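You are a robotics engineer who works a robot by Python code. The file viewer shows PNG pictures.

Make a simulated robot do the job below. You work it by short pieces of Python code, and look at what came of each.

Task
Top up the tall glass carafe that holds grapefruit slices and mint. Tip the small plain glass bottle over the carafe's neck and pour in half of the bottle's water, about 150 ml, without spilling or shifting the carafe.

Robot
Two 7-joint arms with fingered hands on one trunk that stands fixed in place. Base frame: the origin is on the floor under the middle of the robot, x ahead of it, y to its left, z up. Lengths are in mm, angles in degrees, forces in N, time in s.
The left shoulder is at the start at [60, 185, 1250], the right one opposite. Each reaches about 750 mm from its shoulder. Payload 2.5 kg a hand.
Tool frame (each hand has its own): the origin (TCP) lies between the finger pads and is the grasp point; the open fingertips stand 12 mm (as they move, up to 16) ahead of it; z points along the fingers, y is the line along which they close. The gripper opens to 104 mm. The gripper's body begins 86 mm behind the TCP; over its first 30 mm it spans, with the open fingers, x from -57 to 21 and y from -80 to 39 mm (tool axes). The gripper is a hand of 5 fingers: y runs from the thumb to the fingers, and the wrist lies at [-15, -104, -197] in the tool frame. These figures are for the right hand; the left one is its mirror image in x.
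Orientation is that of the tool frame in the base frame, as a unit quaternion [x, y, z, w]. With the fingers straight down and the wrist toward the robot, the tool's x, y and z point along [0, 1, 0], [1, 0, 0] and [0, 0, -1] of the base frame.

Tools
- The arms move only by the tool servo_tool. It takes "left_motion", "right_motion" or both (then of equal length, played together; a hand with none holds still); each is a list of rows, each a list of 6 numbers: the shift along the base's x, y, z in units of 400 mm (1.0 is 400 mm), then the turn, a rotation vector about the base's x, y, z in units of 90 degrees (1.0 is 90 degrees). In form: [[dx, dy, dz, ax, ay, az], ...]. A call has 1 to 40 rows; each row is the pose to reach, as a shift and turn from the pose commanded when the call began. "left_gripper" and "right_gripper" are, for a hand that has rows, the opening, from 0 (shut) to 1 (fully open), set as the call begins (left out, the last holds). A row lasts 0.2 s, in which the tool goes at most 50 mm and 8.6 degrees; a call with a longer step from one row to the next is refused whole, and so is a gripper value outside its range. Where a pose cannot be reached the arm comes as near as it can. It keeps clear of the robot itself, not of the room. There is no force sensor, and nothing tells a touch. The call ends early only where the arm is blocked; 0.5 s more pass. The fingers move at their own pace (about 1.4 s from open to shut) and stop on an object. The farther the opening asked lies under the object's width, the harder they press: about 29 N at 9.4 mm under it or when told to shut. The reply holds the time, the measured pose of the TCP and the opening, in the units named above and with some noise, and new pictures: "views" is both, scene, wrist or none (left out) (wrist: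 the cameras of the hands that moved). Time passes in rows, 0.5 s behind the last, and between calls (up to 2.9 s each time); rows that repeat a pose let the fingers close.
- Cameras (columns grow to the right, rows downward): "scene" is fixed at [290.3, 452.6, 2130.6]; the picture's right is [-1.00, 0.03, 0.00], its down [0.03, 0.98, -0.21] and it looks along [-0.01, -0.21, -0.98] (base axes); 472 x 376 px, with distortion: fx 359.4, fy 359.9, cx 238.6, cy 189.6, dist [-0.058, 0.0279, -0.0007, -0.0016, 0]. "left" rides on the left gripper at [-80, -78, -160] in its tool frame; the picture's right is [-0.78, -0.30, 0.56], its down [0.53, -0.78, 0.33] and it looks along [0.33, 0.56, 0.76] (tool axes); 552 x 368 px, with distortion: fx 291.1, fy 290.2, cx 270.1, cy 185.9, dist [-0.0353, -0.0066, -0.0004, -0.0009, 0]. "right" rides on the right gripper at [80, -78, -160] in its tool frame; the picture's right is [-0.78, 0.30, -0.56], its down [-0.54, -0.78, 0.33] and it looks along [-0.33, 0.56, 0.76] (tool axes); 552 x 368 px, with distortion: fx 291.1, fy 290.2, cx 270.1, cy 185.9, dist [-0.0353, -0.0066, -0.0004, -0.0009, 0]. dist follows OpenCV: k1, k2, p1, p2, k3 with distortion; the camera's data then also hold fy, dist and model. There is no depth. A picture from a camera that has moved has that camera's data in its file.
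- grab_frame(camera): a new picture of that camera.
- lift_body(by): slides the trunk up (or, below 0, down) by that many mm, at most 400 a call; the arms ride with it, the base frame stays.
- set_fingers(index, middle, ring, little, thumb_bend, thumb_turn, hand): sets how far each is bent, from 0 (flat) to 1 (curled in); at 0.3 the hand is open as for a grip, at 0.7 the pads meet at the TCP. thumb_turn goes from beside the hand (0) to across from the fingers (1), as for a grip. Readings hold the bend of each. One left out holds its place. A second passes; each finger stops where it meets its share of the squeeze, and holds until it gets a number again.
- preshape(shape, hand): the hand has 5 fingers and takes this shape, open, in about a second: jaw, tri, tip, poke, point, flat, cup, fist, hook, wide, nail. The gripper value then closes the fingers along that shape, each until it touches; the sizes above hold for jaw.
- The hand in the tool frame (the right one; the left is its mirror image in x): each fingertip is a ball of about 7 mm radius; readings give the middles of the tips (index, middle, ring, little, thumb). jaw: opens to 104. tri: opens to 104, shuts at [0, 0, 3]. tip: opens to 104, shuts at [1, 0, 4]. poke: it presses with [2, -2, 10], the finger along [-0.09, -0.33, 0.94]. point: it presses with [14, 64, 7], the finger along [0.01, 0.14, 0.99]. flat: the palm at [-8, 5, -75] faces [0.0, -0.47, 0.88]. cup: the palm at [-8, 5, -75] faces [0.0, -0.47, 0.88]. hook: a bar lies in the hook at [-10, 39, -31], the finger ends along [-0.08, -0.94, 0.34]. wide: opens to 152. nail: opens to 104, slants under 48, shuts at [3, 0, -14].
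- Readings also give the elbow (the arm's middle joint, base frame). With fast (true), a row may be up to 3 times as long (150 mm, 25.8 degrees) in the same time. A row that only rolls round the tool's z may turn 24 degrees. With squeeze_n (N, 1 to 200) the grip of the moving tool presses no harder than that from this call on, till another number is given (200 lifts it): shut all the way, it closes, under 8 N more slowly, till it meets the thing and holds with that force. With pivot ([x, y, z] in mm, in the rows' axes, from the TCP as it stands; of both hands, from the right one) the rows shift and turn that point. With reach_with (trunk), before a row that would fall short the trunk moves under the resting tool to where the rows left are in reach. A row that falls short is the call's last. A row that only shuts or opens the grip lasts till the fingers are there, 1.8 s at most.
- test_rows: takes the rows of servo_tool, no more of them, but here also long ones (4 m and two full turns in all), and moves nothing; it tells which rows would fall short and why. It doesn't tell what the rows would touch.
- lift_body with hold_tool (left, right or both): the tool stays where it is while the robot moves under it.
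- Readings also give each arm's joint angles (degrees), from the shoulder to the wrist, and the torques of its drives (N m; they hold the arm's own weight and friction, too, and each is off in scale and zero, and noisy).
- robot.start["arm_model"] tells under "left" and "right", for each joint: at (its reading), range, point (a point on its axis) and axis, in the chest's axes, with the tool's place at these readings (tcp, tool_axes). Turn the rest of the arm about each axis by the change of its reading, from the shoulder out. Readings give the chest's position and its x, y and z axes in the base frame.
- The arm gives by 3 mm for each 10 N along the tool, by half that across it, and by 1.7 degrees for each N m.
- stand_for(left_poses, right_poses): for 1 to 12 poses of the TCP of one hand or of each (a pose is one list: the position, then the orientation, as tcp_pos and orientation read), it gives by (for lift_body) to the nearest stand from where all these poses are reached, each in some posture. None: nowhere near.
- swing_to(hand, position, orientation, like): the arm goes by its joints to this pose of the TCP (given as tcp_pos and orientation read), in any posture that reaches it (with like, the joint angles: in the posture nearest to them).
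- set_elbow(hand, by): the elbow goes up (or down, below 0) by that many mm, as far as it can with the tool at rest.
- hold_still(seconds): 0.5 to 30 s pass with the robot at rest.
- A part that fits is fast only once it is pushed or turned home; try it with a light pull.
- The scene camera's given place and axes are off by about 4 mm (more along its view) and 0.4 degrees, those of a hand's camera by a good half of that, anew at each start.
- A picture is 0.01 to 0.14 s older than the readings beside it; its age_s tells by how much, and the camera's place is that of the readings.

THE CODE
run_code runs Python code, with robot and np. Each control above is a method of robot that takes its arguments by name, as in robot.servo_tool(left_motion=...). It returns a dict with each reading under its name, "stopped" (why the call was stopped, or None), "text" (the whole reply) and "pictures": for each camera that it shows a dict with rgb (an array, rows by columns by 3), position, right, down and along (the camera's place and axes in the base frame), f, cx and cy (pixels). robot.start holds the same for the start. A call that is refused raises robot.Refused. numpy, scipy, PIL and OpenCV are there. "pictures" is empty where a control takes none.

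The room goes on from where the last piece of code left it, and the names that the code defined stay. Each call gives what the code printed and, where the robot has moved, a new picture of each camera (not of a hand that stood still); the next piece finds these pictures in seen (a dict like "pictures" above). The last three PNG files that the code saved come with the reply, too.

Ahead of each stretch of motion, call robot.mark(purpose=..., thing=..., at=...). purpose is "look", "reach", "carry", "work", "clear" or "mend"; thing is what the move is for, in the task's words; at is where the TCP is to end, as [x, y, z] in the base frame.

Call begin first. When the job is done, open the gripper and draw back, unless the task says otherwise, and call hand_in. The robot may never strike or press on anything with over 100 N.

Request:
begin()

```text
The code runs in /workdir/runs/start0.
time_s: 0.0
left_tcp_pos: [207.5, 322.0, 1495.8]
left_orientation: [0.707, 0.707, -0.002, 0.001]
left_opening: 103.7
left_shape: jaw
left_bend: [0.3, 0.3, 0.3, 0.3, 0.3, 0.97]
left_fingertips: [[-5.7, 58.4, 2.8], [10.6, 58.8, 4.1], [28.1, 59.9, -0.2], [43.7, 56.2, -19.4], [-0.6, -59.1, 2.6]]
left_joint angles: [21.7, 142.4, 31.4, 62.5, 135.0, -115.2, 5.3]
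left_joint torques: [0.03, 4.71, 1.76, -1.66, -0.04, 0.76, 0.01]
left_elbow: [-4.4, 340.9, 1460.7]
right_tcp_pos: [263.8, 22.5, 1435.0]
right_orientation: [0.708, 0.706, 0.001, -0.001]
right_opening: 103.5
right_shape: jaw
right_bend: [0.3, 0.3, 0.3, 0.3, 0.3, 0.97]
right_fingertips: [[6.1, 57.5, 3.5], [-10.9, 58.9, 4.1], [-27.9, 58.7, -0.2], [-43.0, 56.8, -18.8], [-0.8, -58.0, 2.0]]
right_joint angles: [154.7, 9.5, -73.4, 76.0, -66.1, 115.2, -103.8]
right_joint torques: [4.19, 1.47, 1.6, -2.63, -0.7, -0.17, -0.04]
right_elbow: [169.8, -211.7, 1496.2]
trunk travel left (down, up): [-805.0, 45.0]
chest position: [1.7, 1.7, 1250.3]
chest axes: [[1.0, -0.0002, -0.0013], [0.0002, 1.0, -0.0015], [0.0013, 0.0015, 1.0]]
at 0 s; pictures: scene, right, left
```

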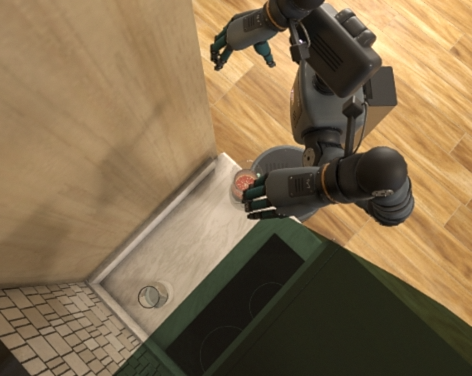

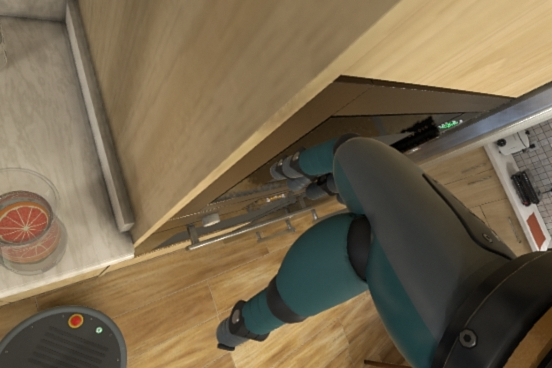

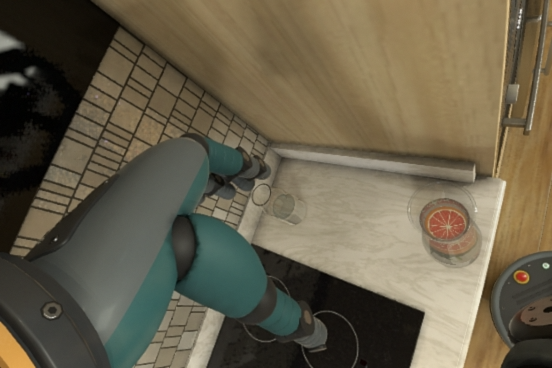

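```python
import numpy as np, cv2
from PIL import Image
s=robot.start
print(s.keys())
for k,p in s['pictures'].items():
    print(k,{a:b for a,b in p.items() if a!='rgb'})
    Image.fromarray(p['rgb']).resize((p['rgb'].shape[1]*3,p['rgb'].shape[0]*3),Image.LANCZOS).save(f'{k}0.png')
print(s['arm_model'])
print(s['text'])
```

```text
dict_keys(['stopped', 'text', 'time_s', 'left_tcp_pos', 'left_orientation', 'left_opening', 'left_shape', 'left_bend', 'left_fingertips', 'left_joint angles', 'left_joint torques', 'left_elbow', 'right_tcp_pos', 'right_orientation', 'right_opening', 'right_shape', 'right_bend', 'right_fingertips', 'right_joint angles', 'right_joint torques', 'right_elbow', 'trunk travel left (down, up)', 'chest position', 'chest axes', 'pictures', 'arm_model'])
scene {'position': array([ 290.3,  452.6, 2130.6]), 'right': array([-0.9996,  0.0275,  0.    ]), 'down': array([ 0.0268,  0.9765, -0.2139]), 'along': array([-0.0059, -0.2138, -0.9769]), 'f': 359.4, 'cx': 238.6, 'cy': 189.6, 'fy': 359.9, 'dist': array([-0.058 ,  0.0279, -0.0007, -0.0016,  0.    ]), 'model': 'radial', 'age_s': 0.016}
right {'position': array([ 187. ,  102.7, 1595.1]), 'right': array([ 0.2954, -0.778 ,  0.5545]), 'down': array([-0.7784, -0.5325, -0.3324]), 'along': array([ 0.5539, -0.3334, -0.7629]), 'f': 291.1, 'cx': 270.1, 'cy': 185.9, 'fy': 290.2, 'dist': array([-0.0353, -0.0066, -0.0004, -0.0009,  0.    ]), 'model': 'radial', 'age_s': 0.026}
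left {'position': array([ 129.9,  241.7, 1655.3]), 'right': array([-0.2958, -0.7767, -0.5561]), 'down': array([-0.7774,  0.534 , -0.3323]), 'along': array([ 0.5551,  0.334 , -0.7618]), 'f': 291.1, 'cx': 270.1, 'cy': 185.9, 'fy': 290.2, 'dist': array([-0.0353, -0.0066, -0.0004, -0.0009,  0.    ]), 'model': 'radial', 'age_s': 0.031}
{'left': {'at': [21.73, 142.38, 31.35, 62.46, 135.0, -115.19, 5.28], 'range': [[-66.0, 170.0], [-23.0, 147.0], [-147.0, 147.0], [2.0, 144.0], [-164.0, 164.0], [-115.0, 115.0], [-172.0, 172.0]], 'point': [[58.3, 122.9, 0.2], [58.3, 183.1, 0.3], [34.5, 232.4, 60.0], [-7.6, 339.3, 211.4], [18.6, 347.0, 290.8], [98.8, 332.4, 443.9], [132.0, 332.4, 400.0]], 'axis': [[0.0, -1.0, -0.0015], [0.9284, -0.0006, 0.3715], [0.2942, -0.6092, -0.7364], [0.6767, 0.6769, -0.2896], [-0.4624, 0.0846, -0.8826], [-0.0734, -0.9957, -0.057], [-0.6028, -0.0012, 0.7979]], 'slides': [False, False, False, False, False, False, False], 'tcp': [203.5, 317.7, 246.7], 'tool_axes': [[0.0, 1.0, 0.0015], [1.0, 0.0, 0.0012], [0.0012, 0.0015, -1.0]]}, 'right': {'at': [154.66, 9.49, -73.42, 75.97, -66.14, 115.2, -103.85], 'range': [[-66.0, 170.0], [-23.0, 147.0], [-147.0, 147.0], [2.0, 144.0], [-164.0, 164.0], [-115.0, 115.0], [-172.0, 172.0]], 'point': [[58.3, -126.7, -0.2], [58.3, -186.9, -0.3], [92.4, -200.4, 72.0], [168.2, -212.9, 245.8], [170.5, -149.2, 300.6], [156.1, 2.8, 382.8], [189.3, 2.9, 338.9]], 'axis': [[0.0, -1.0, -0.0015], [0.9044, 0.0007, -0.4267], [0.4209, -0.1662, 0.8918], [-0.8869, -0.282, 0.366], [-0.0829, 0.8764, 0.4744], [-0.7744, 0.2429, -0.5842], [0.6028, 0.0031, -0.7979]], 'slides': [False, False, False, False, False, False, False], 'tcp': [260.8, 18.6, 185.8], 'tool_axes': [[0.0011, 1.0, 0.0047], [1.0, -0.0011, 0.0013], [0.0013, 0.0047, -1.0]]}}
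time_s: 0.0
left_tcp_pos: [207.5, 322.0, 1495.8]
left_orientation: [0.707, 0.707, -0.002, 0.001]
left_opening: 103.7
left_shape: jaw
left_bend: [0.3, 0.3, 0.3, 0.3, 0.3, 0.97]
left_fingertips: [[-5.7, 58.4, 2.8], [10.6, 58.8, 4.1], [28.1, 59.9, -0.2], [43.7, 56.2, -19.4], [-0.6, -59.1, 2.6]]
left_joint angles: [21.7, 142.4, 31.4, 62.5, 135.0, -115.2, 5.3]
left_joint torques: [0.03, 4.71, 1.76, -1.66, -0.04, 0.76, 0.01]
left_elbow: [-4.4, 340.9, 1460.7]
right_tcp_pos: [263.8, 22.5, 1435.0]
right_orientation: [0.708, 0.706, 0.001, -0.001]
right_opening: 103.5
right_shape: jaw
right_bend: [0.3, 0.3, 0.3, 0.3, 0.3, 0.97]
right_fingertips: [[6.1, 57.5, 3.5], [-10.9, 58.9, 4.1], [-27.9, 58.7, -0.2], [-43.0, 56.8, -18.8], [-0.8, -58.0, 2.0]]
right_joint angles: [154.7, 9.5, -73.4, 76.0, -66.1, 115.2, -103.8]
right_joint torques: [4.19, 1.47, 1.6, -2.63, -0.7, -0.17, -0.04]
right_elbow: [169.8, -211.7, 1496.2]
trunk travel left (down, up): [-805.0, 45.0]
chest position: [1.7, 1.7, 1250.3]
chest axes: [[1.0, -0.0002, -0.0013], [0.0002, 1.0, -0.0015], [0.0013, 0.0015, 1.0]]
at 0 s; pictures: scene0.png, right0.png, left0.png
```

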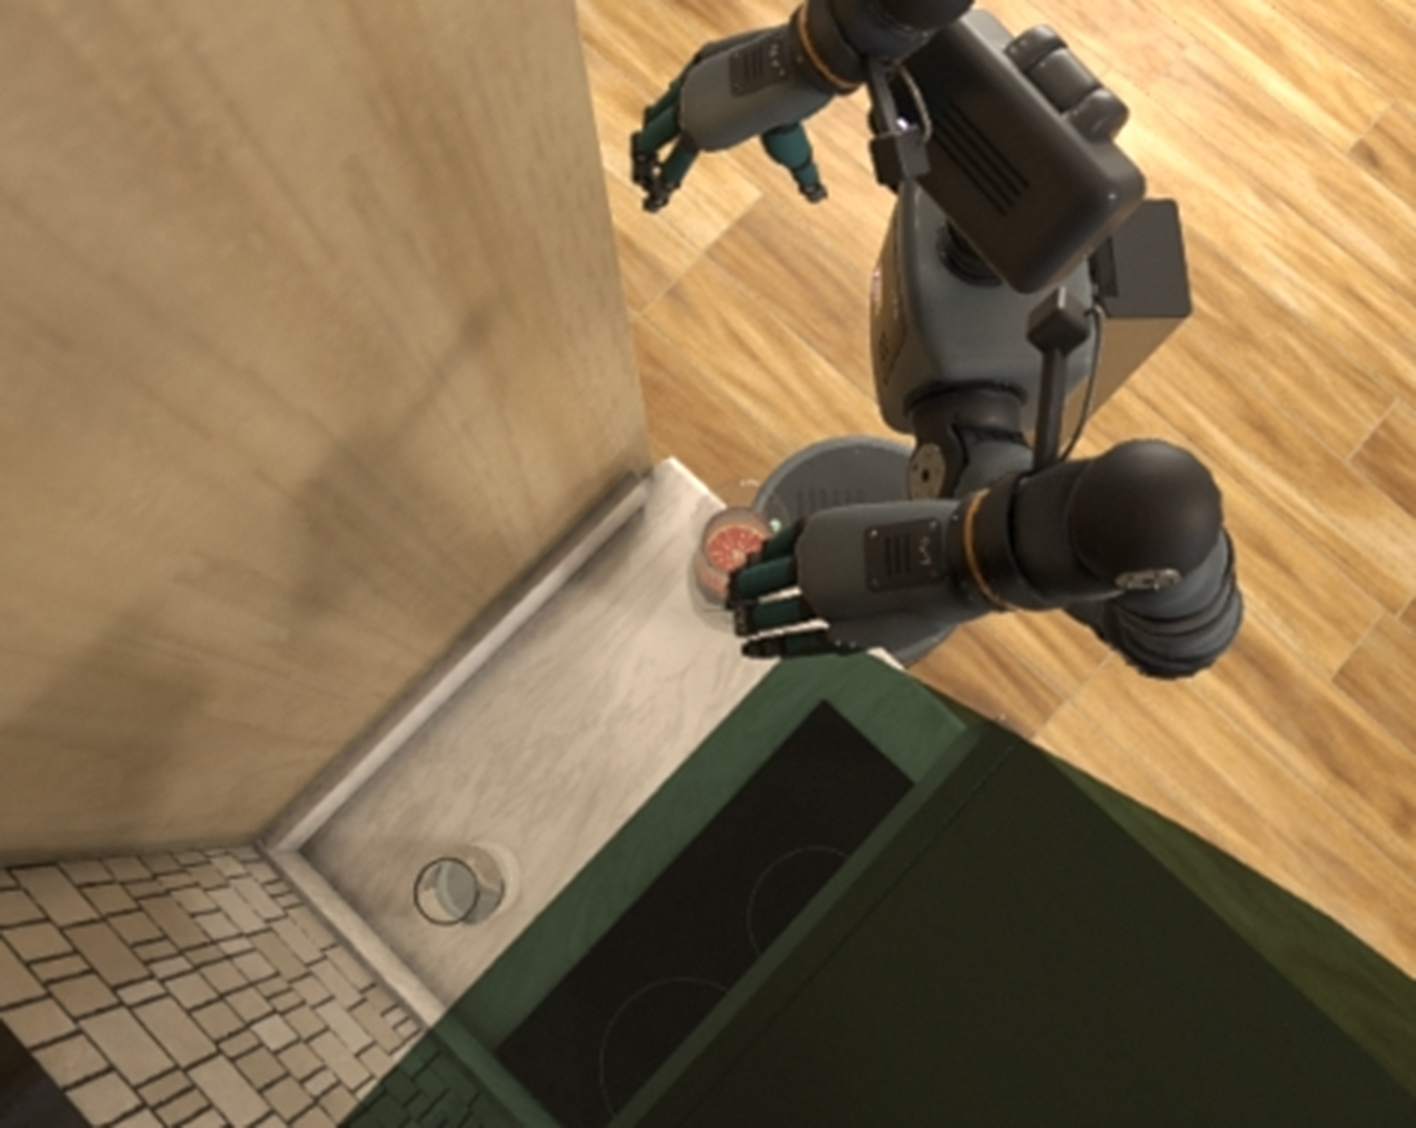

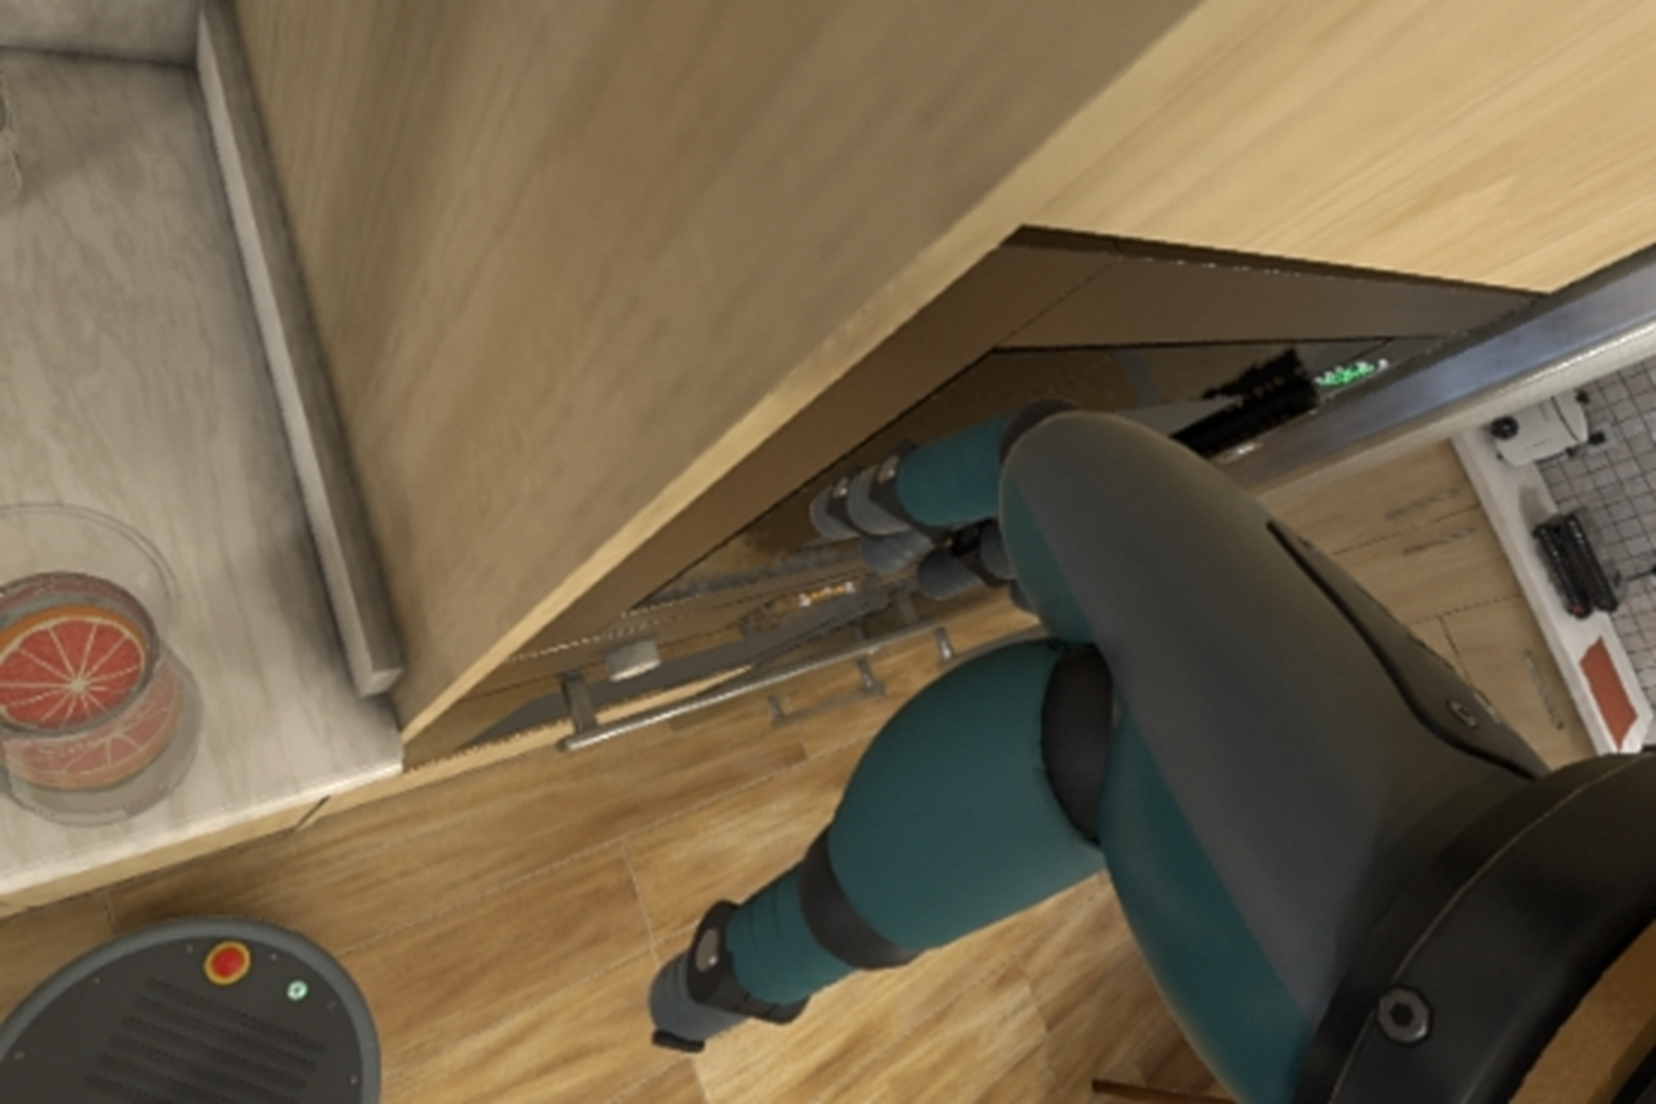

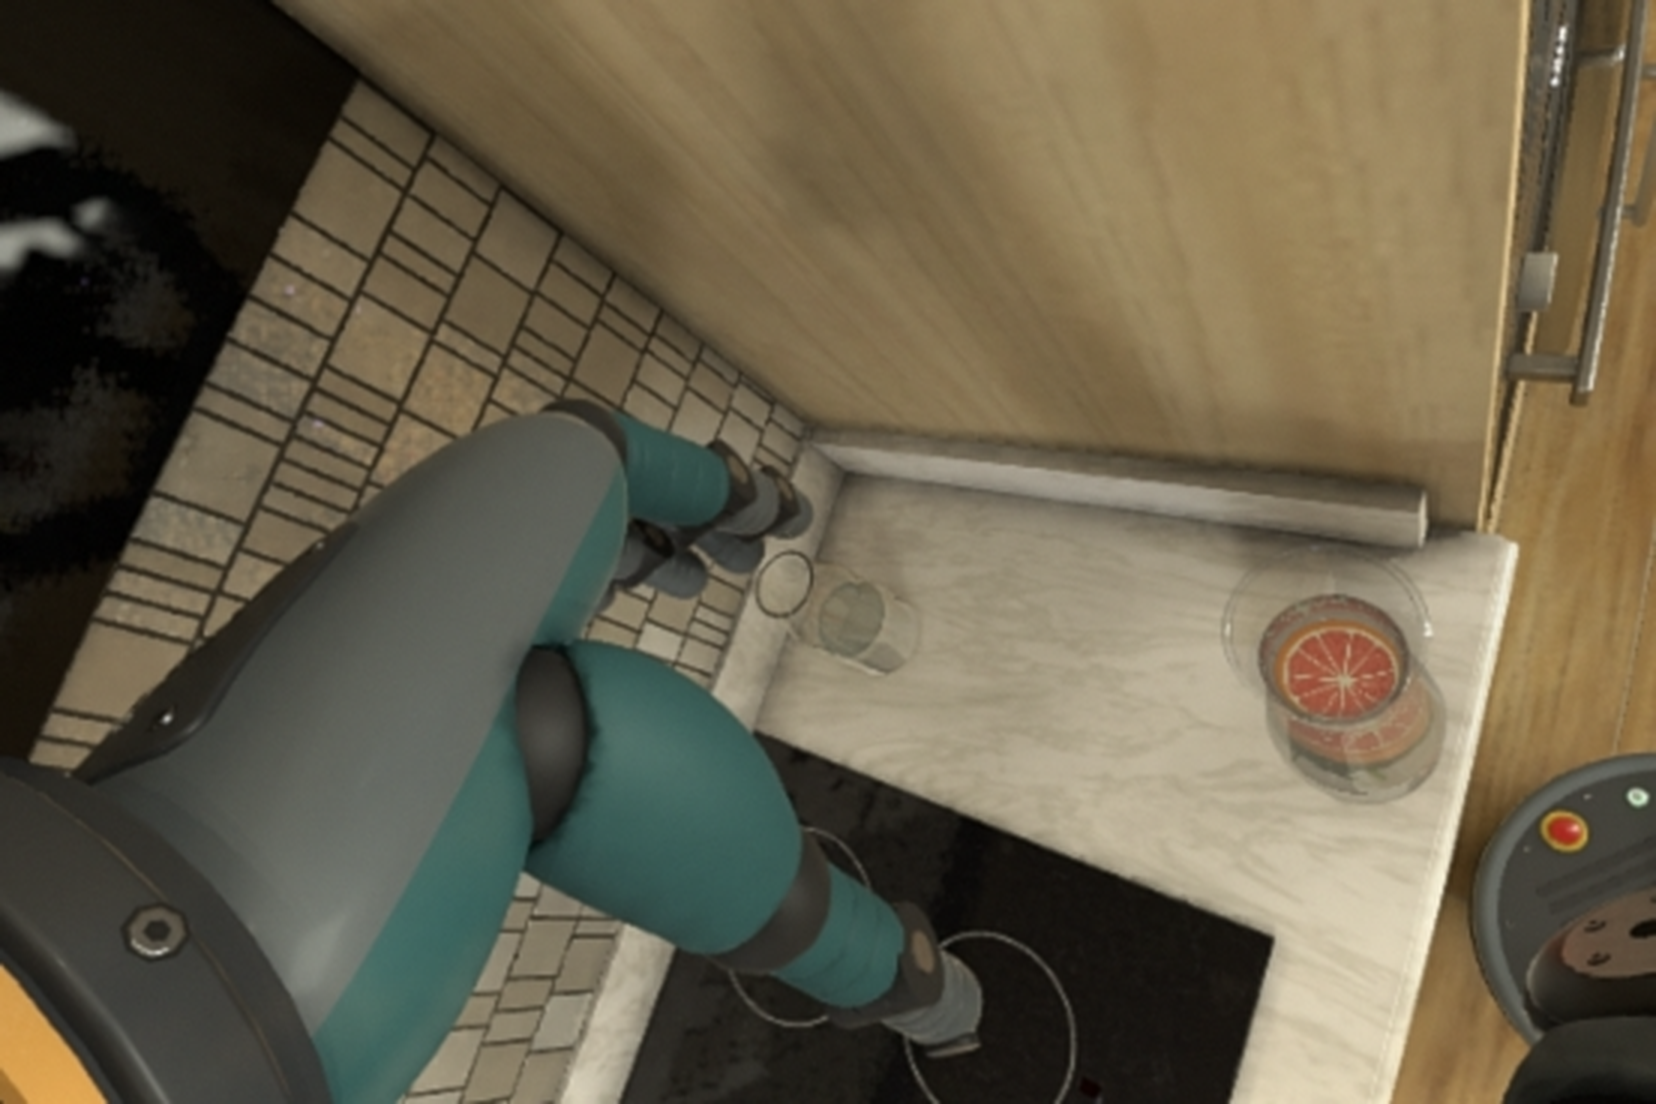

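```python
P0=s['pictures']
def Kd(p):
    return np.array([[p['f'],0,p['cx']],[0,p['fy'],p['cy']],[0,0,1.]]),np.array(p['dist'],float)
def Rm(p): return np.array([p['right'],p['down'],p['along']])
def ray(p,u,v):
    K,d=Kd(p)
    x=cv2.undistortPointsIter(np.array([[[u,v]]],float),K,d,None,None,(3,100,1e-9))[0,0]
    r=Rm(p).T@np.array([x[0],x[1],1.]); return np.array(p['position'],float),r/np.linalg.norm(r)
def proj(p,X):
    K,d=Kd(p); X=np.atleast_2d(np.array(X,float))
    Y=(X-p['position'])@Rm(p).T
    return cv2.projectPoints(Y,np.zeros(3),np.zeros(3),K,d)[0][:,0]
def onz(p,u,v,z):
    o,r=ray(p,u,v); return o+r*(z-o[2])/r[2]
def tri(obs):
    A=np.zeros((3,3));b=np.zeros(3);rs=[]
    for p,u,v in obs:
        o,r=ray(p,u,v);M=np.eye(3)-np.outer(r,r);A+=M;b+=M@o;rs.append((o,M))
    X=np.linalg.solve(A,b); return X.round(1),[round(np.linalg.norm(M@(X-o)),1) for o,M in rs]
def crop(p,box,name,k=10,draw=None,gain=1,grid=10):
    x0,y0,x1,y1=box
    im=p['rgb'][y0:y1,x0:x1].astype(np.float32)
    if gain!=1:
        m=im.mean(); im=(im-m)*gain+128
    im=cv2.resize(im,None,fx=k,fy=k,interpolation=cv2.INTER_CUBIC).clip(0,255).astype(np.uint8).copy()
    if grid:
      for x in range((x0//grid+1)*grid,x1,grid):
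        X=int((x-x0+.5)*k); cv2.line(im,(X,0),(X,10),(255,255,0),1); cv2.putText(im,str(x),(X-12,24),0,.4,(255,255,0),1)
      for y in range((y0//grid+1)*grid,y1,grid):
        Y=int((y-y0+.5)*k); cv2.line(im,(0,Y),(10,Y),(255,255,0),1); cv2.putText(im,str(y),(12,Y+4),0,.4,(255,255,0),1)
    for pts,c in (draw or []):
        for u,v in proj(p,pts):
            cv2.circle(im,(int((u-x0+.5)*k),int((v-y0+.5)*k)),1,c,-1)
    Image.fromarray(im).save(name); return im
crop(P0['scene'],(120,265,190,325),'a.png',14,gain=1.5)
crop(P0['left'],(240,170,320,240),'b.png',14,gain=1.5)
crop(P0['left'],(395,170,505,280),'c.png',10,gain=1.5)
```

```text
at 0 s; pictures: a.png, b.png, c.png
```

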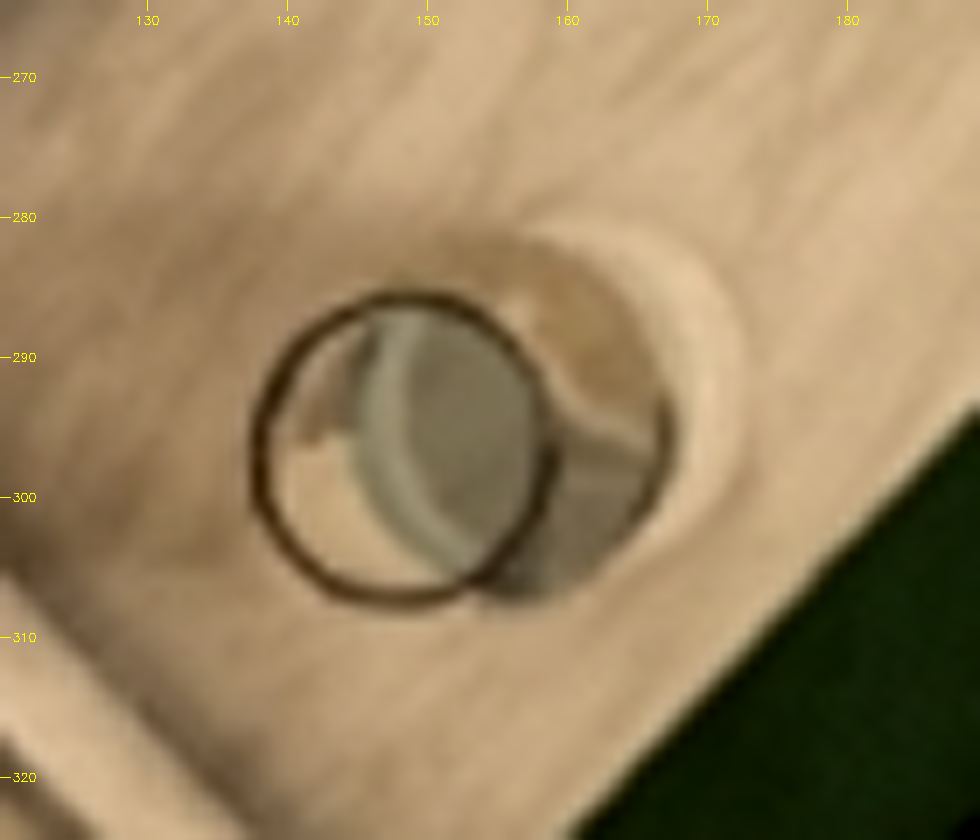

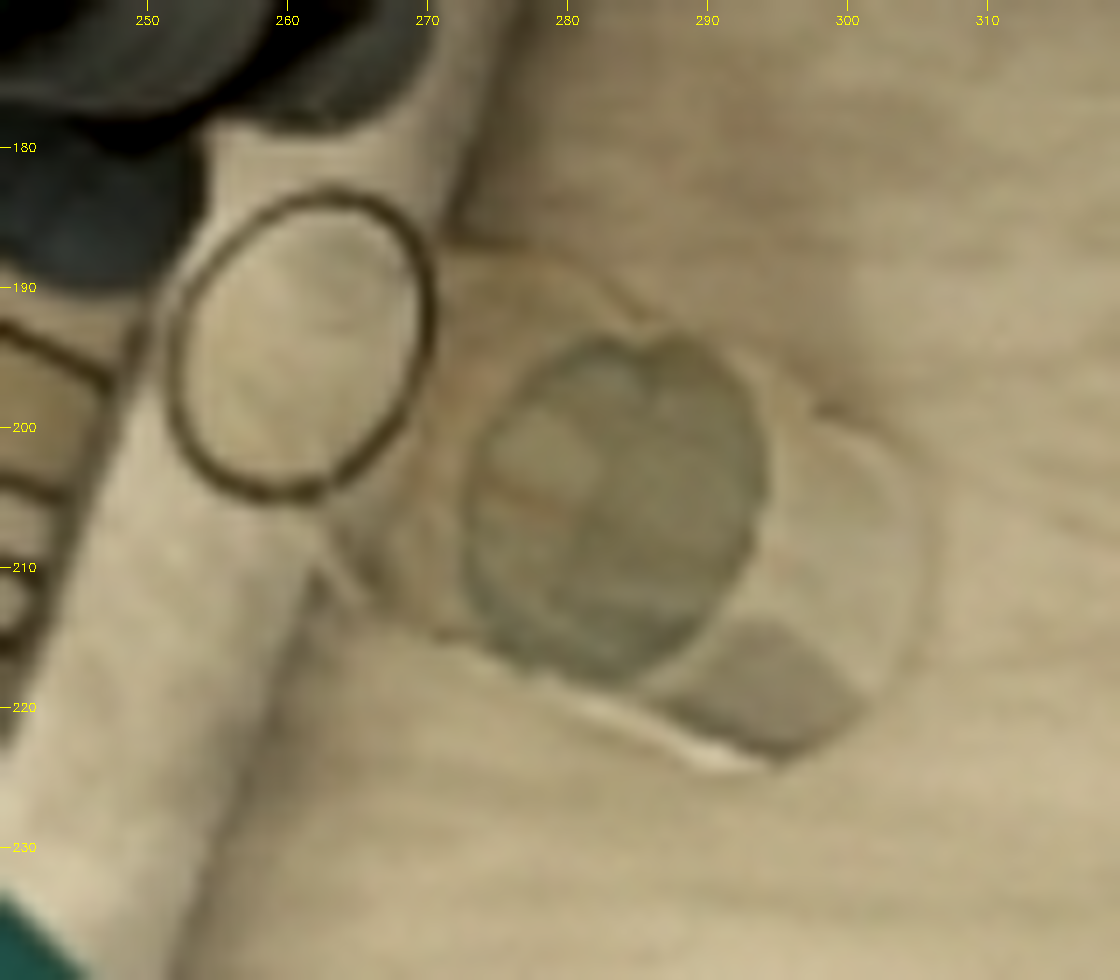

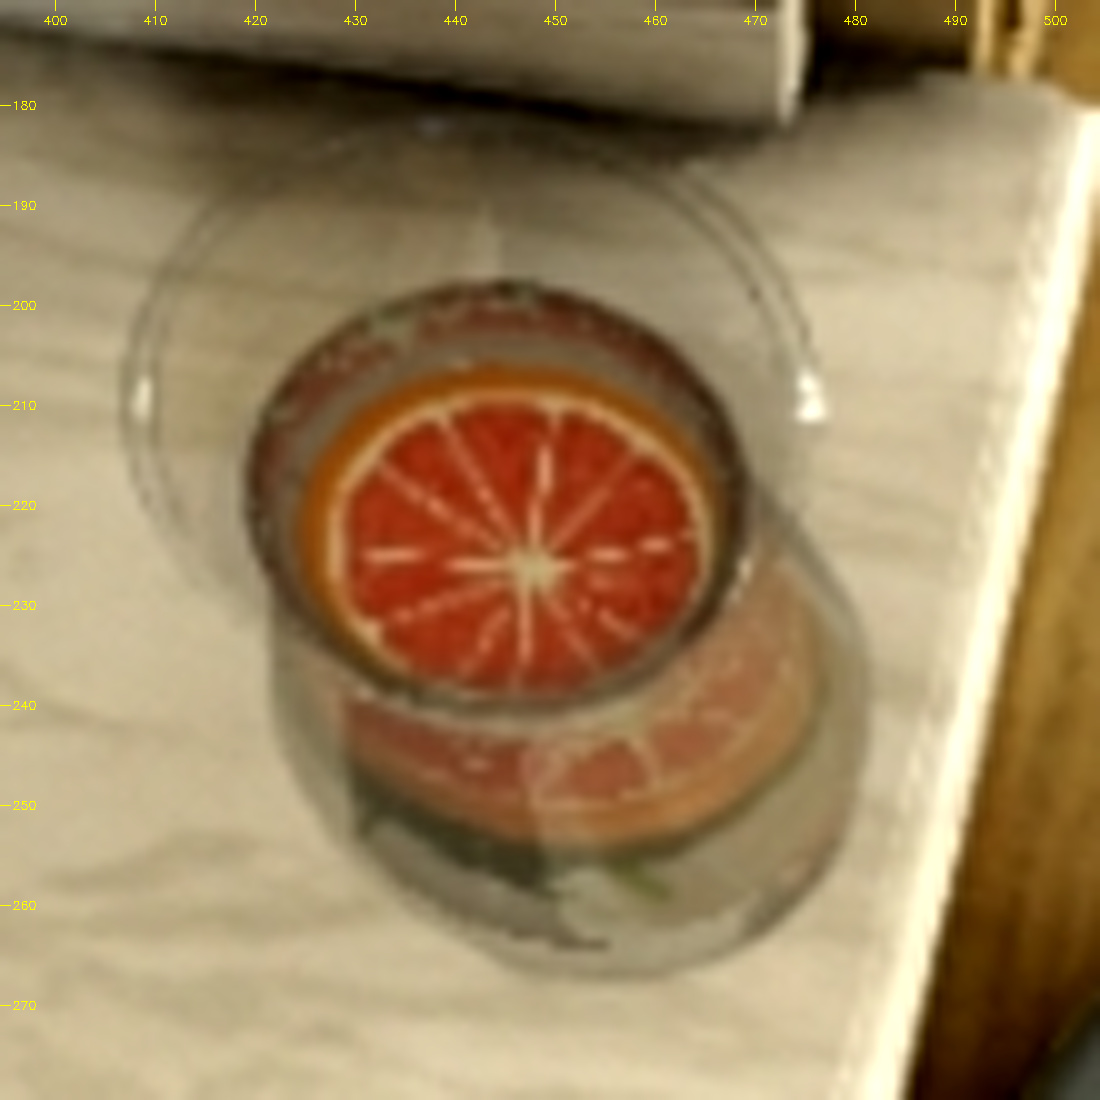

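```python
S,L,Rr=P0['scene'],P0['left'],P0['right']
print('bottle rim',tri([(S,148.4,296.5),(L,261.0,194.2)]))
print('counter corner front',tri([(S,669/3-.33,459/3-.33),(L,1516/3-.33,545/3-.33)]))
print('counter back inner corner',tri([(S,302/3-.33,852/3-.33),(L,846/3-.33,476/3-.33),(Rr,196/3-.33,67/3-.33)]))
print('wall corner top of upstand',tri([(S,258/3-.33,843/3-.33),(L,806/3-.33,425/3-.33)]))
print('hob corner',tri([(S,826/3-.33,700/3-.33),(L,1273/3-.33,937/3-.33)]))
print('slice centre',tri([(L,447.6,226.3),(Rr,78/3-.33,685/3-.33),(S,738/3-.33,552/3-.33)]))
crop(S,(215,145,285,215),'a.png',14,gain=1.5)
crop(Rr,(0,155,90,285),'b.png',9,gain=1.5)
crop(Rr,(0,0,90,90),'c.png',9,gain=1.5)
```

```text
bottle rim (array([ 546.6,  526.5, 1077.8]), [np.float64(1.9), np.float64(1.9)])
counter corner front (array([337.6,  34.9, 866.8]), [np.float64(0.5), np.float64(0.5)])
counter back inner corner (array([754.7, 494.2, 896.8]), [np.float64(1.5), np.float64(3.1), np.float64(1.8)])
wall corner top of upstand (array([764.8, 481. , 992.4]), [np.float64(1.6), np.float64(1.6)])
hob corner (array([161.7, 337.5, 890.8]), [np.float64(0.2), np.float64(0.2)])
slice centre (array([ 260.7,  205.6, 1079.5]), [np.float64(0.4), np.float64(1.3), np.float64(1.6)])
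at 0 s; pictures: a.png, b.png, c.png
```

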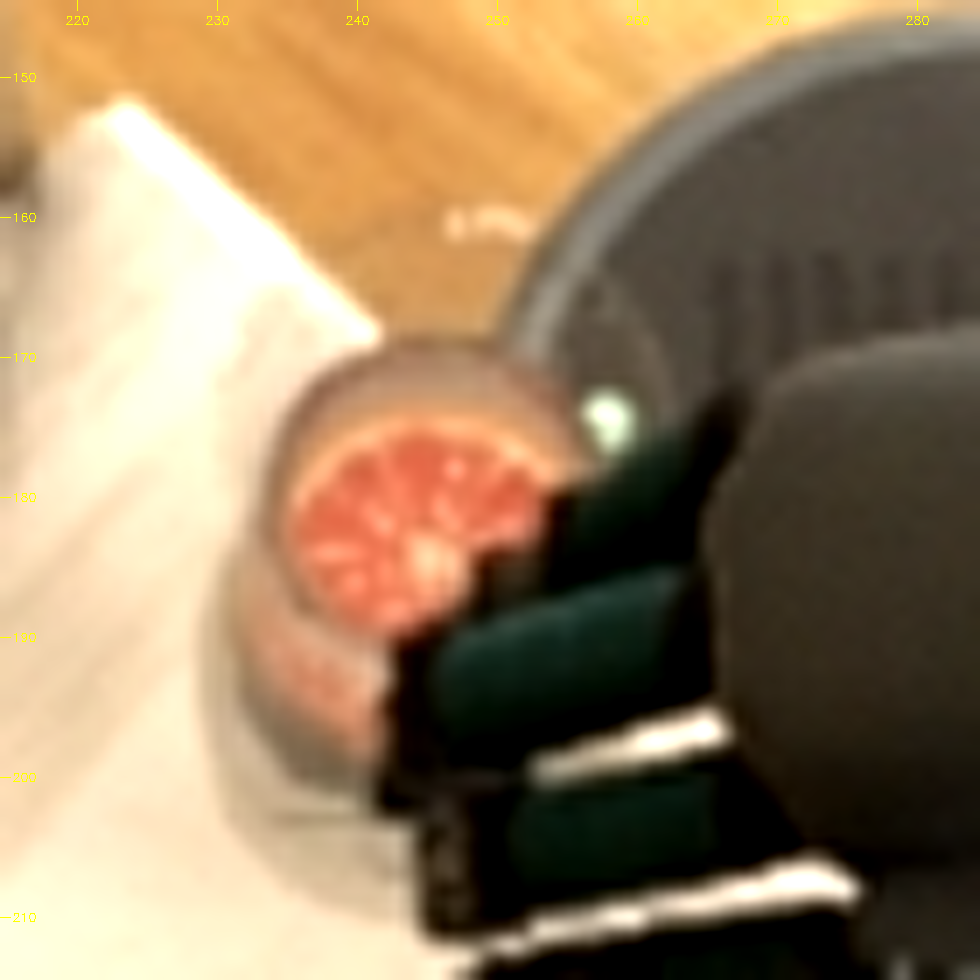

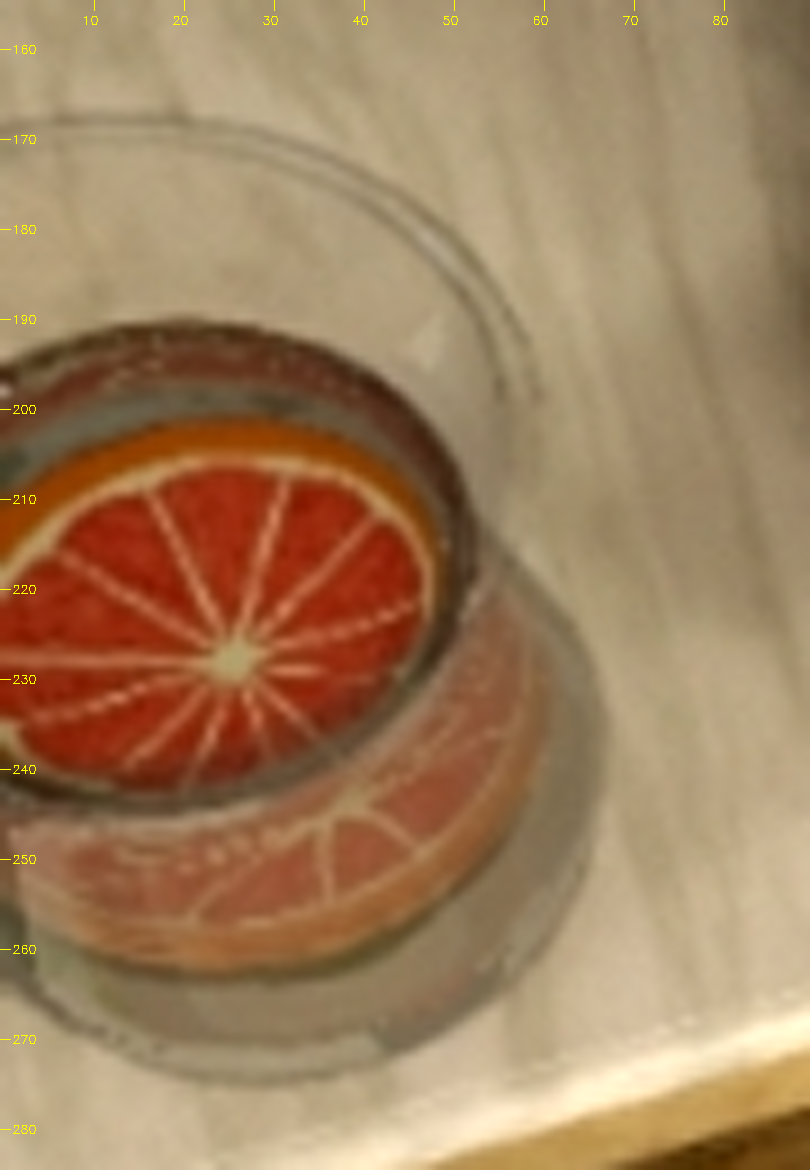

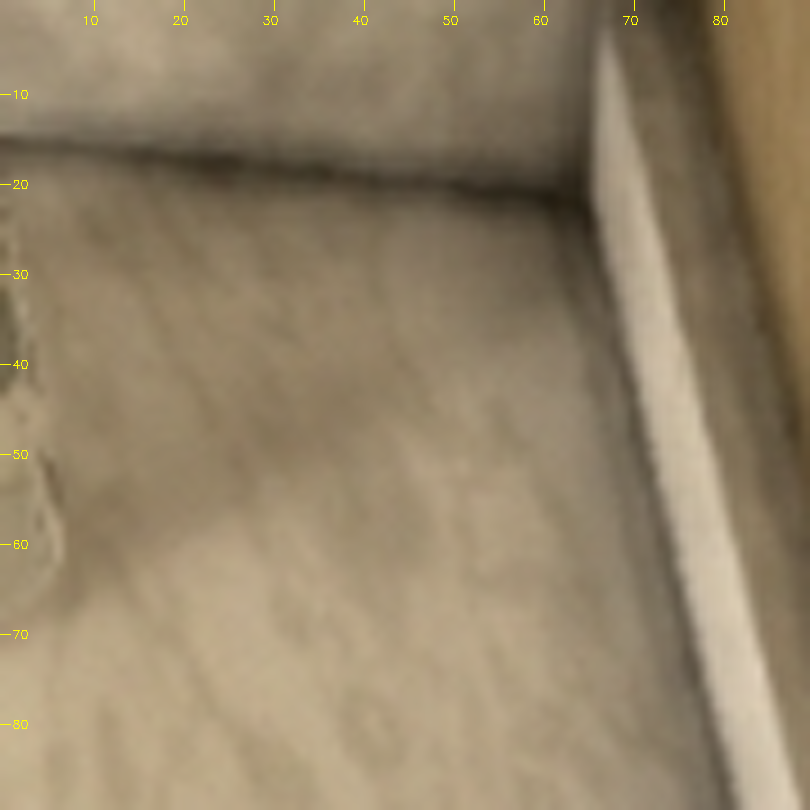

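```python
from scipy.optimize import least_squares
def c2p(box,k,pts): return [(box[0]+x/k-.5,box[1]+y/k-.5) for x,y in pts]
def circ(c,r,n=200,ax=None):
    t=np.linspace(0,2*np.pi,n,endpoint=False)
    return np.array(c)+r*np.c_[np.cos(t),np.sin(t),0*t]
def fitc(obs,x0,fix={}):
    def res(x):
        x=x.copy()
        for i,v in fix.items(): x[i]=v
        out=[]
        for p,pts in obs:
            for u,v in pts:
                X=onz(p,u,v,x[2]); d=np.linalg.norm(X-p['position'])
                out.append((np.hypot(*(X[:2]-x[:2]))-x[3])/d*p['f'])
        return np.array(out)
    r=least_squares(res,np.array(x0,float)); x=r.x
    for i,v in fix.items(): x[i]=v
    return x.round(1),np.sqrt(np.mean(r.fun**2)).round(2)
# carafe outer rim
Lrim=c2p((395,170),10,[(123,400),(135,320),(180,235),(250,172),(330,135),(690,168),(760,240),(800,310),(825,400),(135,480),(165,540)])
Rrim=c2p((0,155),9,[(60,118),(180,118),(290,140),(380,180),(450,232),(505,300),(535,370)])
Srim=c2p((215,145),14,[(490,210),(595,275),(650,335),(672,390),(400,225),(345,255)])
print('carafe rim',fitc([(L,Lrim),(Rr,Rrim),(S,Srim)],[262,205,1170,50]))
print('carafe rim LR',fitc([(L,Lrim),(Rr,Rrim)],[262,205,1170,50]))
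Lw=c2p((395,170),10,[(247,490),(270,400),(340,330),(430,290),(520,282),(620,310),(700,375),(748,470),(735,570),(680,650),(590,705),(500,715),(400,700),(310,640),(262,570)])
Rw=c2p((0,155),9,[(10,368),(90,333),(190,321),(300,340),(400,400),(460,480),(476,560),(440,680),(350,760),(240,805),(120,815),(20,800)])
Sw=c2p((215,145),14,[(265,520),(285,430),(350,360),(440,335),(520,355),(580,410),(290,600)])
print('carafe neck',fitc([(L,Lw),(Rr,Rw),(S,Sw)],[262,205,1120,40]))
Lb=c2p((240,170),14,[(172,370),(190,295),(250,222),(330,194),(400,222),(430,300),(410,395),(350,470),(275,497),(205,465)])
Sb=c2p((120,265),14,[(260,450),(290,360),(350,310),(410,298),(490,325),(540,390),(548,460),(520,540),(460,590),(390,602),(320,580),(275,525)])
print('bottle rim',fitc([(L,Lb),(S,Sb)],[546,526,1078,30]))
Lwb=c2p((240,170),14,[(465,520),(485,430),(550,360),(680,338),(745,385),(768,470),(745,570),(690,655),(610,688),(530,668),(480,605)])
Swb=c2p((120,265),14,[(352,400),(375,490),(430,560),(510,603),(600,575),(655,510),(672,430),(640,330),(570,260),(490,238)])
print('bottle water',fitc([(L,Lwb),(S,Swb)],[546,526,980,35]))
Lbb=c2p((240,170),14,[(830,410),(900,450),(935,540),(915,640),(865,715),(780,765)])
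Sbb=c2p((120,265),14,[(560,220),(650,235),(720,300),(745,390),(720,490),(660,555)])
print('bottle base',fitc([(L,Lbb),(S,Sbb)],[546,526,900,35],{2:900}))
```

```text
carafe rim (array([ 260.4,  208.3, 1193.7,   44. ]), np.float64(0.64))
carafe rim LR (array([ 258.5,  208. , 1198.8,   44.2]), np.float64(0.32))
carafe neck (array([ 260.6,  208.4, 1134.9,   35.5]), np.float64(0.46))
bottle rim (array([ 546.8,  526.7, 1078.2,   29.9]), np.float64(0.42))
bottle water (array([550.8, 529. , 959.6,  37.9]), np.float64(0.66))
bottle base (array([548.8, 526.3, 900. ,  40.9]), np.float64(0.46))
at 0 s; pictures: none, as the robot has not moved
```

```python
from scipy.spatial.transform import Rotation as Ro, Slerp
AM=s['arm_model']
CH=np.array(s['chest position']); CA=np.array(s['chest axes']).T
def fk(q,side='left',ch=None):
    m=AM[side]; R=np.eye(3); t=np.zeros(3); pts=[]
    for i in range(7):
        p=np.array(m['point'][i]); a=np.array(m['axis'][i]); a=a/np.linalg.norm(a)
        pts.append(R@p+t)
        Ri=Ro.from_rotvec(a*np.radians(q[i]-m['at'][i])).as_matrix()
        t=t+R@(p-Ri@p); R=R@Ri
    ch=CH if ch is None else ch
    tcp=CA@(R@np.array(m['tcp'])+t)+ch
    return tcp,CA@R@np.array(m['tool_axes']).T,np.array([CA@p+ch for p in pts])
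q0=np.array(s['left_joint angles'])
print(fk(q0))
LO,HI=np.array(AM['left']['range']).T
def ik(pos,R,qi,w=0.02,qref=None,ch=None):
    qref=qi if qref is None else qref
    def res(q):
        t,Rq,_=fk(q,ch=ch)
        return np.r_[t-pos,Ro.from_matrix(Rq@R.T).as_rotvec()*300,w*(q-qref)]
    r=least_squares(res,np.clip(qi,LO+.5,HI-.5),bounds=(LO,HI))
    return r.x,np.linalg.norm(r.fun[:6])
def Rside(psi,tilt=0,phi=0):
    # side grasp, z at azimuth psi; tilt about horizontal axis at azimuth psi+phi (top goes to the right of it)
    a=np.radians(psi); z=np.array([np.cos(a),np.sin(a),0]); x=np.array([0,0,-1.]); y=np.cross(z,x)
    b=np.radians(psi+phi)
    return Ro.from_rotvec(np.radians(tilt)*np.array([np.cos(b),np.sin(b),0])).as_matrix()@np.c_[x,y,z]
W0=np.array([337,35.]); U=np.array([.692,.722]); V=np.array([-.722,.692])
def uv(p): p=np.array(p)[...,:2]-W0; return np.stack([p@U,p@V],-1)
BOT=np.array([547.,526.6,900]); CAR=np.array([260.,208,1195])
rng=np.random.default_rng(0)
for psi in (-20,0,20,40):
    R=Rside(psi); pos=BOT+[0,0,85]+R[:,2]*20
    sols=[]
    for k in range(12):
        q,e=ik(pos,R,rng.uniform(LO,HI),w=0.003,qref=np.array([20,30,0,60,0,0,0]))
        if e<1 and not any(np.abs(q-x).max()<15 for x in sols): sols.append(q); print(psi,q.round(),fk(q)[2][[3,5]].round().tolist())
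```

```text
(array([ 205.63338307,  319.4437592 , 1496.21327594]), array([[ 6.30124004e-04,  1.00000112e+00, -7.36360176e-04],
       [ 1.00000171e+00, -6.25744032e-04,  8.55338091e-04],
       [ 8.55135492e-04, -7.37197339e-04, -1.00000318e+00]]), array([[  60.02484   ,  124.58864   , 1250.23986   ],
       [  60.03701508,  184.78879   , 1250.24955999],
       [  36.3493449 ,  234.16068182, 1309.93497687],
       [  -5.47885893,  341.22990278, 1461.2911052 ],
       [  20.86821074,  348.94138628, 1540.64147347],
       [ 101.32478358,  334.33635523, 1693.60661231],
       [ 134.43967759,  334.28727763, 1649.64228852]]))
-20 [ 20.  47. -17.  44.  35.  24. 108.] [[142.0, 377.0, 1078.0], [345.0, 489.0, 970.0]]
-20 [  30.   56.  -54.   44. -104.  -33.  -86.] [[153.0, 399.0, 1113.0], [345.0, 489.0, 970.0]]
-20 [ 33.  19.  62.  44.  84. -41. -20.] [[204.0, 289.0, 1046.0], [345.0, 489.0, 970.0]]
0 [19. 20. 25. 57. 46.  8. 53.] [[159.0, 286.0, 1019.0], [370.0, 422.0, 970.0]]
0 [ 35.   5.  66.  57.  90. -21. -32.] [[221.0, 225.0, 1036.0], [370.0, 422.0, 970.0]]
0 [  25.   52.  -45.   57.  -60.  -42. -136.] [[149.0, 388.0, 1096.0], [370.0, 422.0, 970.0]]
20 [33.  4. 46. 52. 42. 21. 29.] [[218.0, 219.0, 1033.0], [416.0, 368.0, 970.0]]
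40 [  50.   23.  -48.   18.  -45.  -70. -151.] [[263.0, 277.0, 1097.0], [478.0, 333.0, 970.0]]
40 [50. 10. 44. 18. 43. 56. 30.] [[270.0, 247.0, 1090.0], [478.0, 333.0, 970.0]]
40 [  63.   10.  134.   18.  122.  -58. -134.] [[288.0, 246.0, 1117.0], [478.0, 333.0, 970.0]]
40 [  62.   23. -130.   18. -152.   71.   42.] [[279.0, 277.0, 1120.0], [478.0, 333.0, 970.0]]
at 0 s; pictures: none, as the robot has not moved
```

```python
def pour_pose(psi,tilt,phi=0,h=28,back=8,gz=85,depth=17):
    R0=Rside(psi); Rt=Rside(psi,tilt,phi)
    b=np.radians(psi+phi); d=np.array([np.sin(b),-np.cos(b),0])
    lip_rel0=-depth*R0[:,2]+np.array([0,0,178-gz])+30*d
    lip=CAR+[0,0,h]-back*d
    return lip-Rt@R0.T@lip_rel0,Rt
for psi in (-10,-25,-45,-60):
  for phi in (0,):
    print('psi',psi,phi)
    for qs in ([0,45,0,110,60,20,50],[0,45,0,110,90,-40,-30]):
      q=np.array(qs,float)
      for tilt,h in((0,150),(30,110),(55,50),(70,30),(82,20)):
        pos,R=pour_pose(psi,tilt,phi,h=h,back=30 if tilt<50 else 10)
        if tilt==0: pos=pos-R[:,1]*-80+[0,0,-150]
        q,e=ik(pos,R,q,w=0.05)
        print(tilt,pos.round(),q.round(),round(e,1),fk(q)[2][[3,5]].round().tolist())
      print()
```

```text
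psi -10 0
0 [ 301.  343. 1102.] [-66.  21.  23. 144. 104.  32.  18.] 10.2 [[-160.0, 290.0, 1132.0], [90.0, 280.0, 1076.0]]
30 [ 295.  306. 1239.] [-66.  26.  38. 144.  78.  34.  27.] 73.8 [[-150.0, 315.0, 1139.0], [104.0, 320.0, 1108.0]]
55 [ 295.  307. 1216.] [-66.  24.  35. 144.  59.  39.  20.] 23.6 [[-154.0, 306.0, 1137.0], [99.0, 313.0, 1101.0]]
70 [ 295.  311. 1221.] [-66.  24.  41. 144.  50.  37.  21.] 4.3 [[-155.0, 305.0, 1138.0], [99.0, 328.0, 1115.0]]
82 [ 295.  310. 1232.] [-66.  25.  47. 143.  41.  38.  23.] 0.0 [[-152.0, 312.0, 1141.0], [101.0, 344.0, 1126.0]]

0 [ 301.  343. 1102.] [-56.   1.  30. 144. 122.  10.  -7.] 10.2 [[-153.0, 200.0, 1084.0], [90.0, 280.0, 1076.0]]
30 [ 295.  306. 1239.] [-35.  -6.  51. 144. 121. -17. -23.] 73.8 [[-85.0, 171.0, 1022.0], [104.0, 320.0, 1109.0]]
55 [ 295.  307. 1216.] [-26. -17.  58. 144. 124. -36. -49.] 23.6 [[-44.0, 123.0, 1008.0], [99.0, 313.0, 1101.0]]
70 [ 295.  311. 1221.] [-22. -13.  62. 144. 125. -41. -56.] 4.4 [[-32.0, 141.0, 1000.0], [99.0, 328.0, 1115.0]]
82 [ 295.  310. 1232.] [-19.  -8.  65. 143. 127. -46. -63.] 0.0 [[-21.0, 163.0, 993.0], [101.0, 344.0, 1126.0]]

psi -25 0
0 [ 335.  328. 1102.] [-49.   8.  38. 140.  60. -10.  63.] 0.1 [[-129.0, 233.0, 1062.0], [112.0, 317.0, 1087.0]]
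30 [ 319.  294. 1239.] [-55.  24.  50. 144.  49.   8.  69.] 43.6 [[-130.0, 309.0, 1102.0], [120.0, 345.0, 1146.0]]
55 [ 319.  295. 1216.] [-56.  23.  43. 143.  34.  22.  56.] 0.0 [[-133.0, 302.0, 1101.0], [120.0, 335.0, 1122.0]]
70 [ 321.  298. 1221.] [-55.  29.  45. 136.  27.  32.  54.] 0.0 [[-120.0, 326.0, 1106.0], [133.0, 362.0, 1118.0]]
82 [ 320.  297. 1232.] [-54.  32.  48. 133.  22.  38.  52.] 0.0 [[-111.0, 342.0, 1111.0], [142.0, 381.0, 1126.0]]

0 [ 335.  328. 1102.] [-57.  20.  33. 140. 130.   8.  -2.] 0.1 [[-142.0, 286.0, 1101.0], [112.0, 316.0, 1087.0]]
30 [ 319.  294. 1239.] [-44.  16.  51. 144. 124.  -9.  -9.] 43.6 [[-110.0, 274.0, 1059.0], [120.0, 345.0, 1146.0]]
55 [ 319.  295. 1216.] [-31.  -0.  52. 143. 126. -31. -39.] 0.1 [[-66.0, 199.0, 1011.0], [120.0, 335.0, 1122.0]]
70 [ 321.  298. 1221.] [-22.   1.  56. 136. 130. -43. -53.] 0.0 [[-31.0, 208.0, 996.0], [133.0, 362.0, 1118.0]]
82 [ 320.  297. 1232.] [-17.   5.  59. 133. 132. -50. -61.] 0.0 [[-9.0, 224.0, 992.0], [142.0, 381.0, 1126.0]]

psi -45 0
0 [ 371.  295. 1102.] [-62.  47.  34. 130.  65.  13.  78.] 0.2 [[-88.0, 390.0, 1153.0], [158.0, 361.0, 1087.0]]
30 [ 344.  268. 1239.] [-65.  42.  55. 144.  58.  12.  73.] 0.2 [[-107.0, 376.0, 1158.0], [146.0, 349.0, 1174.0]]
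55 [ 345.  269. 1216.] [-61.  48.  43. 131.  40.  37.  64.] 0.0 [[-81.0, 394.0, 1153.0], [172.0, 375.0, 1122.0]]
70 [ 348.  272. 1221.] [-56.  52.  41. 124.  33.  46.  59.] 0.0 [[-60.0, 406.0, 1151.0], [193.0, 396.0, 1118.0]]
82 [ 347.  271. 1232.] [-53.  55.  42. 120.  29.  52.  56.] 0.0 [[-47.0, 413.0, 1152.0], [208.0, 411.0, 1126.0]]

0 [ 371.  295. 1102.] [-47.  30.  35. 130. 117. -12.  19.] 0.1 [[-96.0, 330.0, 1084.0], [158.0, 361.0, 1087.0]]
30 [ 344.  268. 1239.] [-43.  28.  52. 144. 115. -15.  12.] 0.2 [[-87.0, 326.0, 1072.0], [146.0, 349.0, 1174.0]]
55 [ 345.  269. 1216.] [-20.  11.  49. 131. 127. -44. -31.] 0.1 [[-16.0, 253.0, 1000.0], [172.0, 375.0, 1122.0]]
70 [ 348.  272. 1221.] [-11.  12.  50. 124. 131. -55. -45.] 0.0 [[22.0, 255.0, 992.0], [193.0, 396.0, 1118.0]]
82 [ 347.  271. 1232.] [ -6.  14.  51. 120. 133. -62. -54.] 0.0 [[48.0, 264.0, 992.0], [208.0, 411.0, 1126.0]]

psi -60 0
0 [ 390.  263. 1102.] [-65.  65.  33. 121.  48.  23. 103.] 0.2 [[-26.0, 435.0, 1192.0], [201.0, 382.0, 1087.0]]
30 [ 357.  245. 1239.] [-66.  55.  56. 135.  34.  22. 103.] 0.1 [[-66.0, 415.0, 1182.0], [187.0, 374.0, 1174.0]]
55 [ 358.  245. 1216.] [-49.  56.  36. 122.  26.  42.  85.] 0.1 [[-36.0, 416.0, 1146.0], [218.0, 392.0, 1122.0]]
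70 [ 362.  247. 1221.] [-40.  59.  30. 115.  22.  52.  77.] 0.0 [[-10.0, 421.0, 1138.0], [244.0, 407.0, 1118.0]]
82 [ 361.  246. 1232.] [-33.  61.  27. 111.  19.  58.  72.] 0.0 [[7.0, 424.0, 1136.0], [262.0, 417.0, 1126.0]]

0 [ 390.  263. 1102.] [-34.  32.  33. 121. 116. -31.  20.] 0.1 [[-50.0, 339.0, 1056.0], [201.0, 382.0, 1087.0]]
30 [ 357.  245. 1239.] [-26.  30.  47. 135. 119. -34.  11.] 0.0 [[-28.0, 333.0, 1042.0], [187.0, 374.0, 1174.0]]
55 [ 358.  245. 1216.] [-10.  16.  44. 122. 128. -56. -26.] 0.1 [[29.0, 275.0, 997.0], [218.0, 392.0, 1122.0]]
70 [ 362.  247. 1221.] [ -2.  16.  44. 115. 132. -66. -41.] 0.0 [[66.0, 272.0, 994.0], [244.0, 407.0, 1118.0]]
82 [ 361.  246. 1232.] [  4.  17.  44. 111. 134. -72. -50.] 0.0 [[93.0, 275.0, 997.0], [262.0, 417.0, 1126.0]]
at 0 s; pictures: none, as the robot has not moved
```

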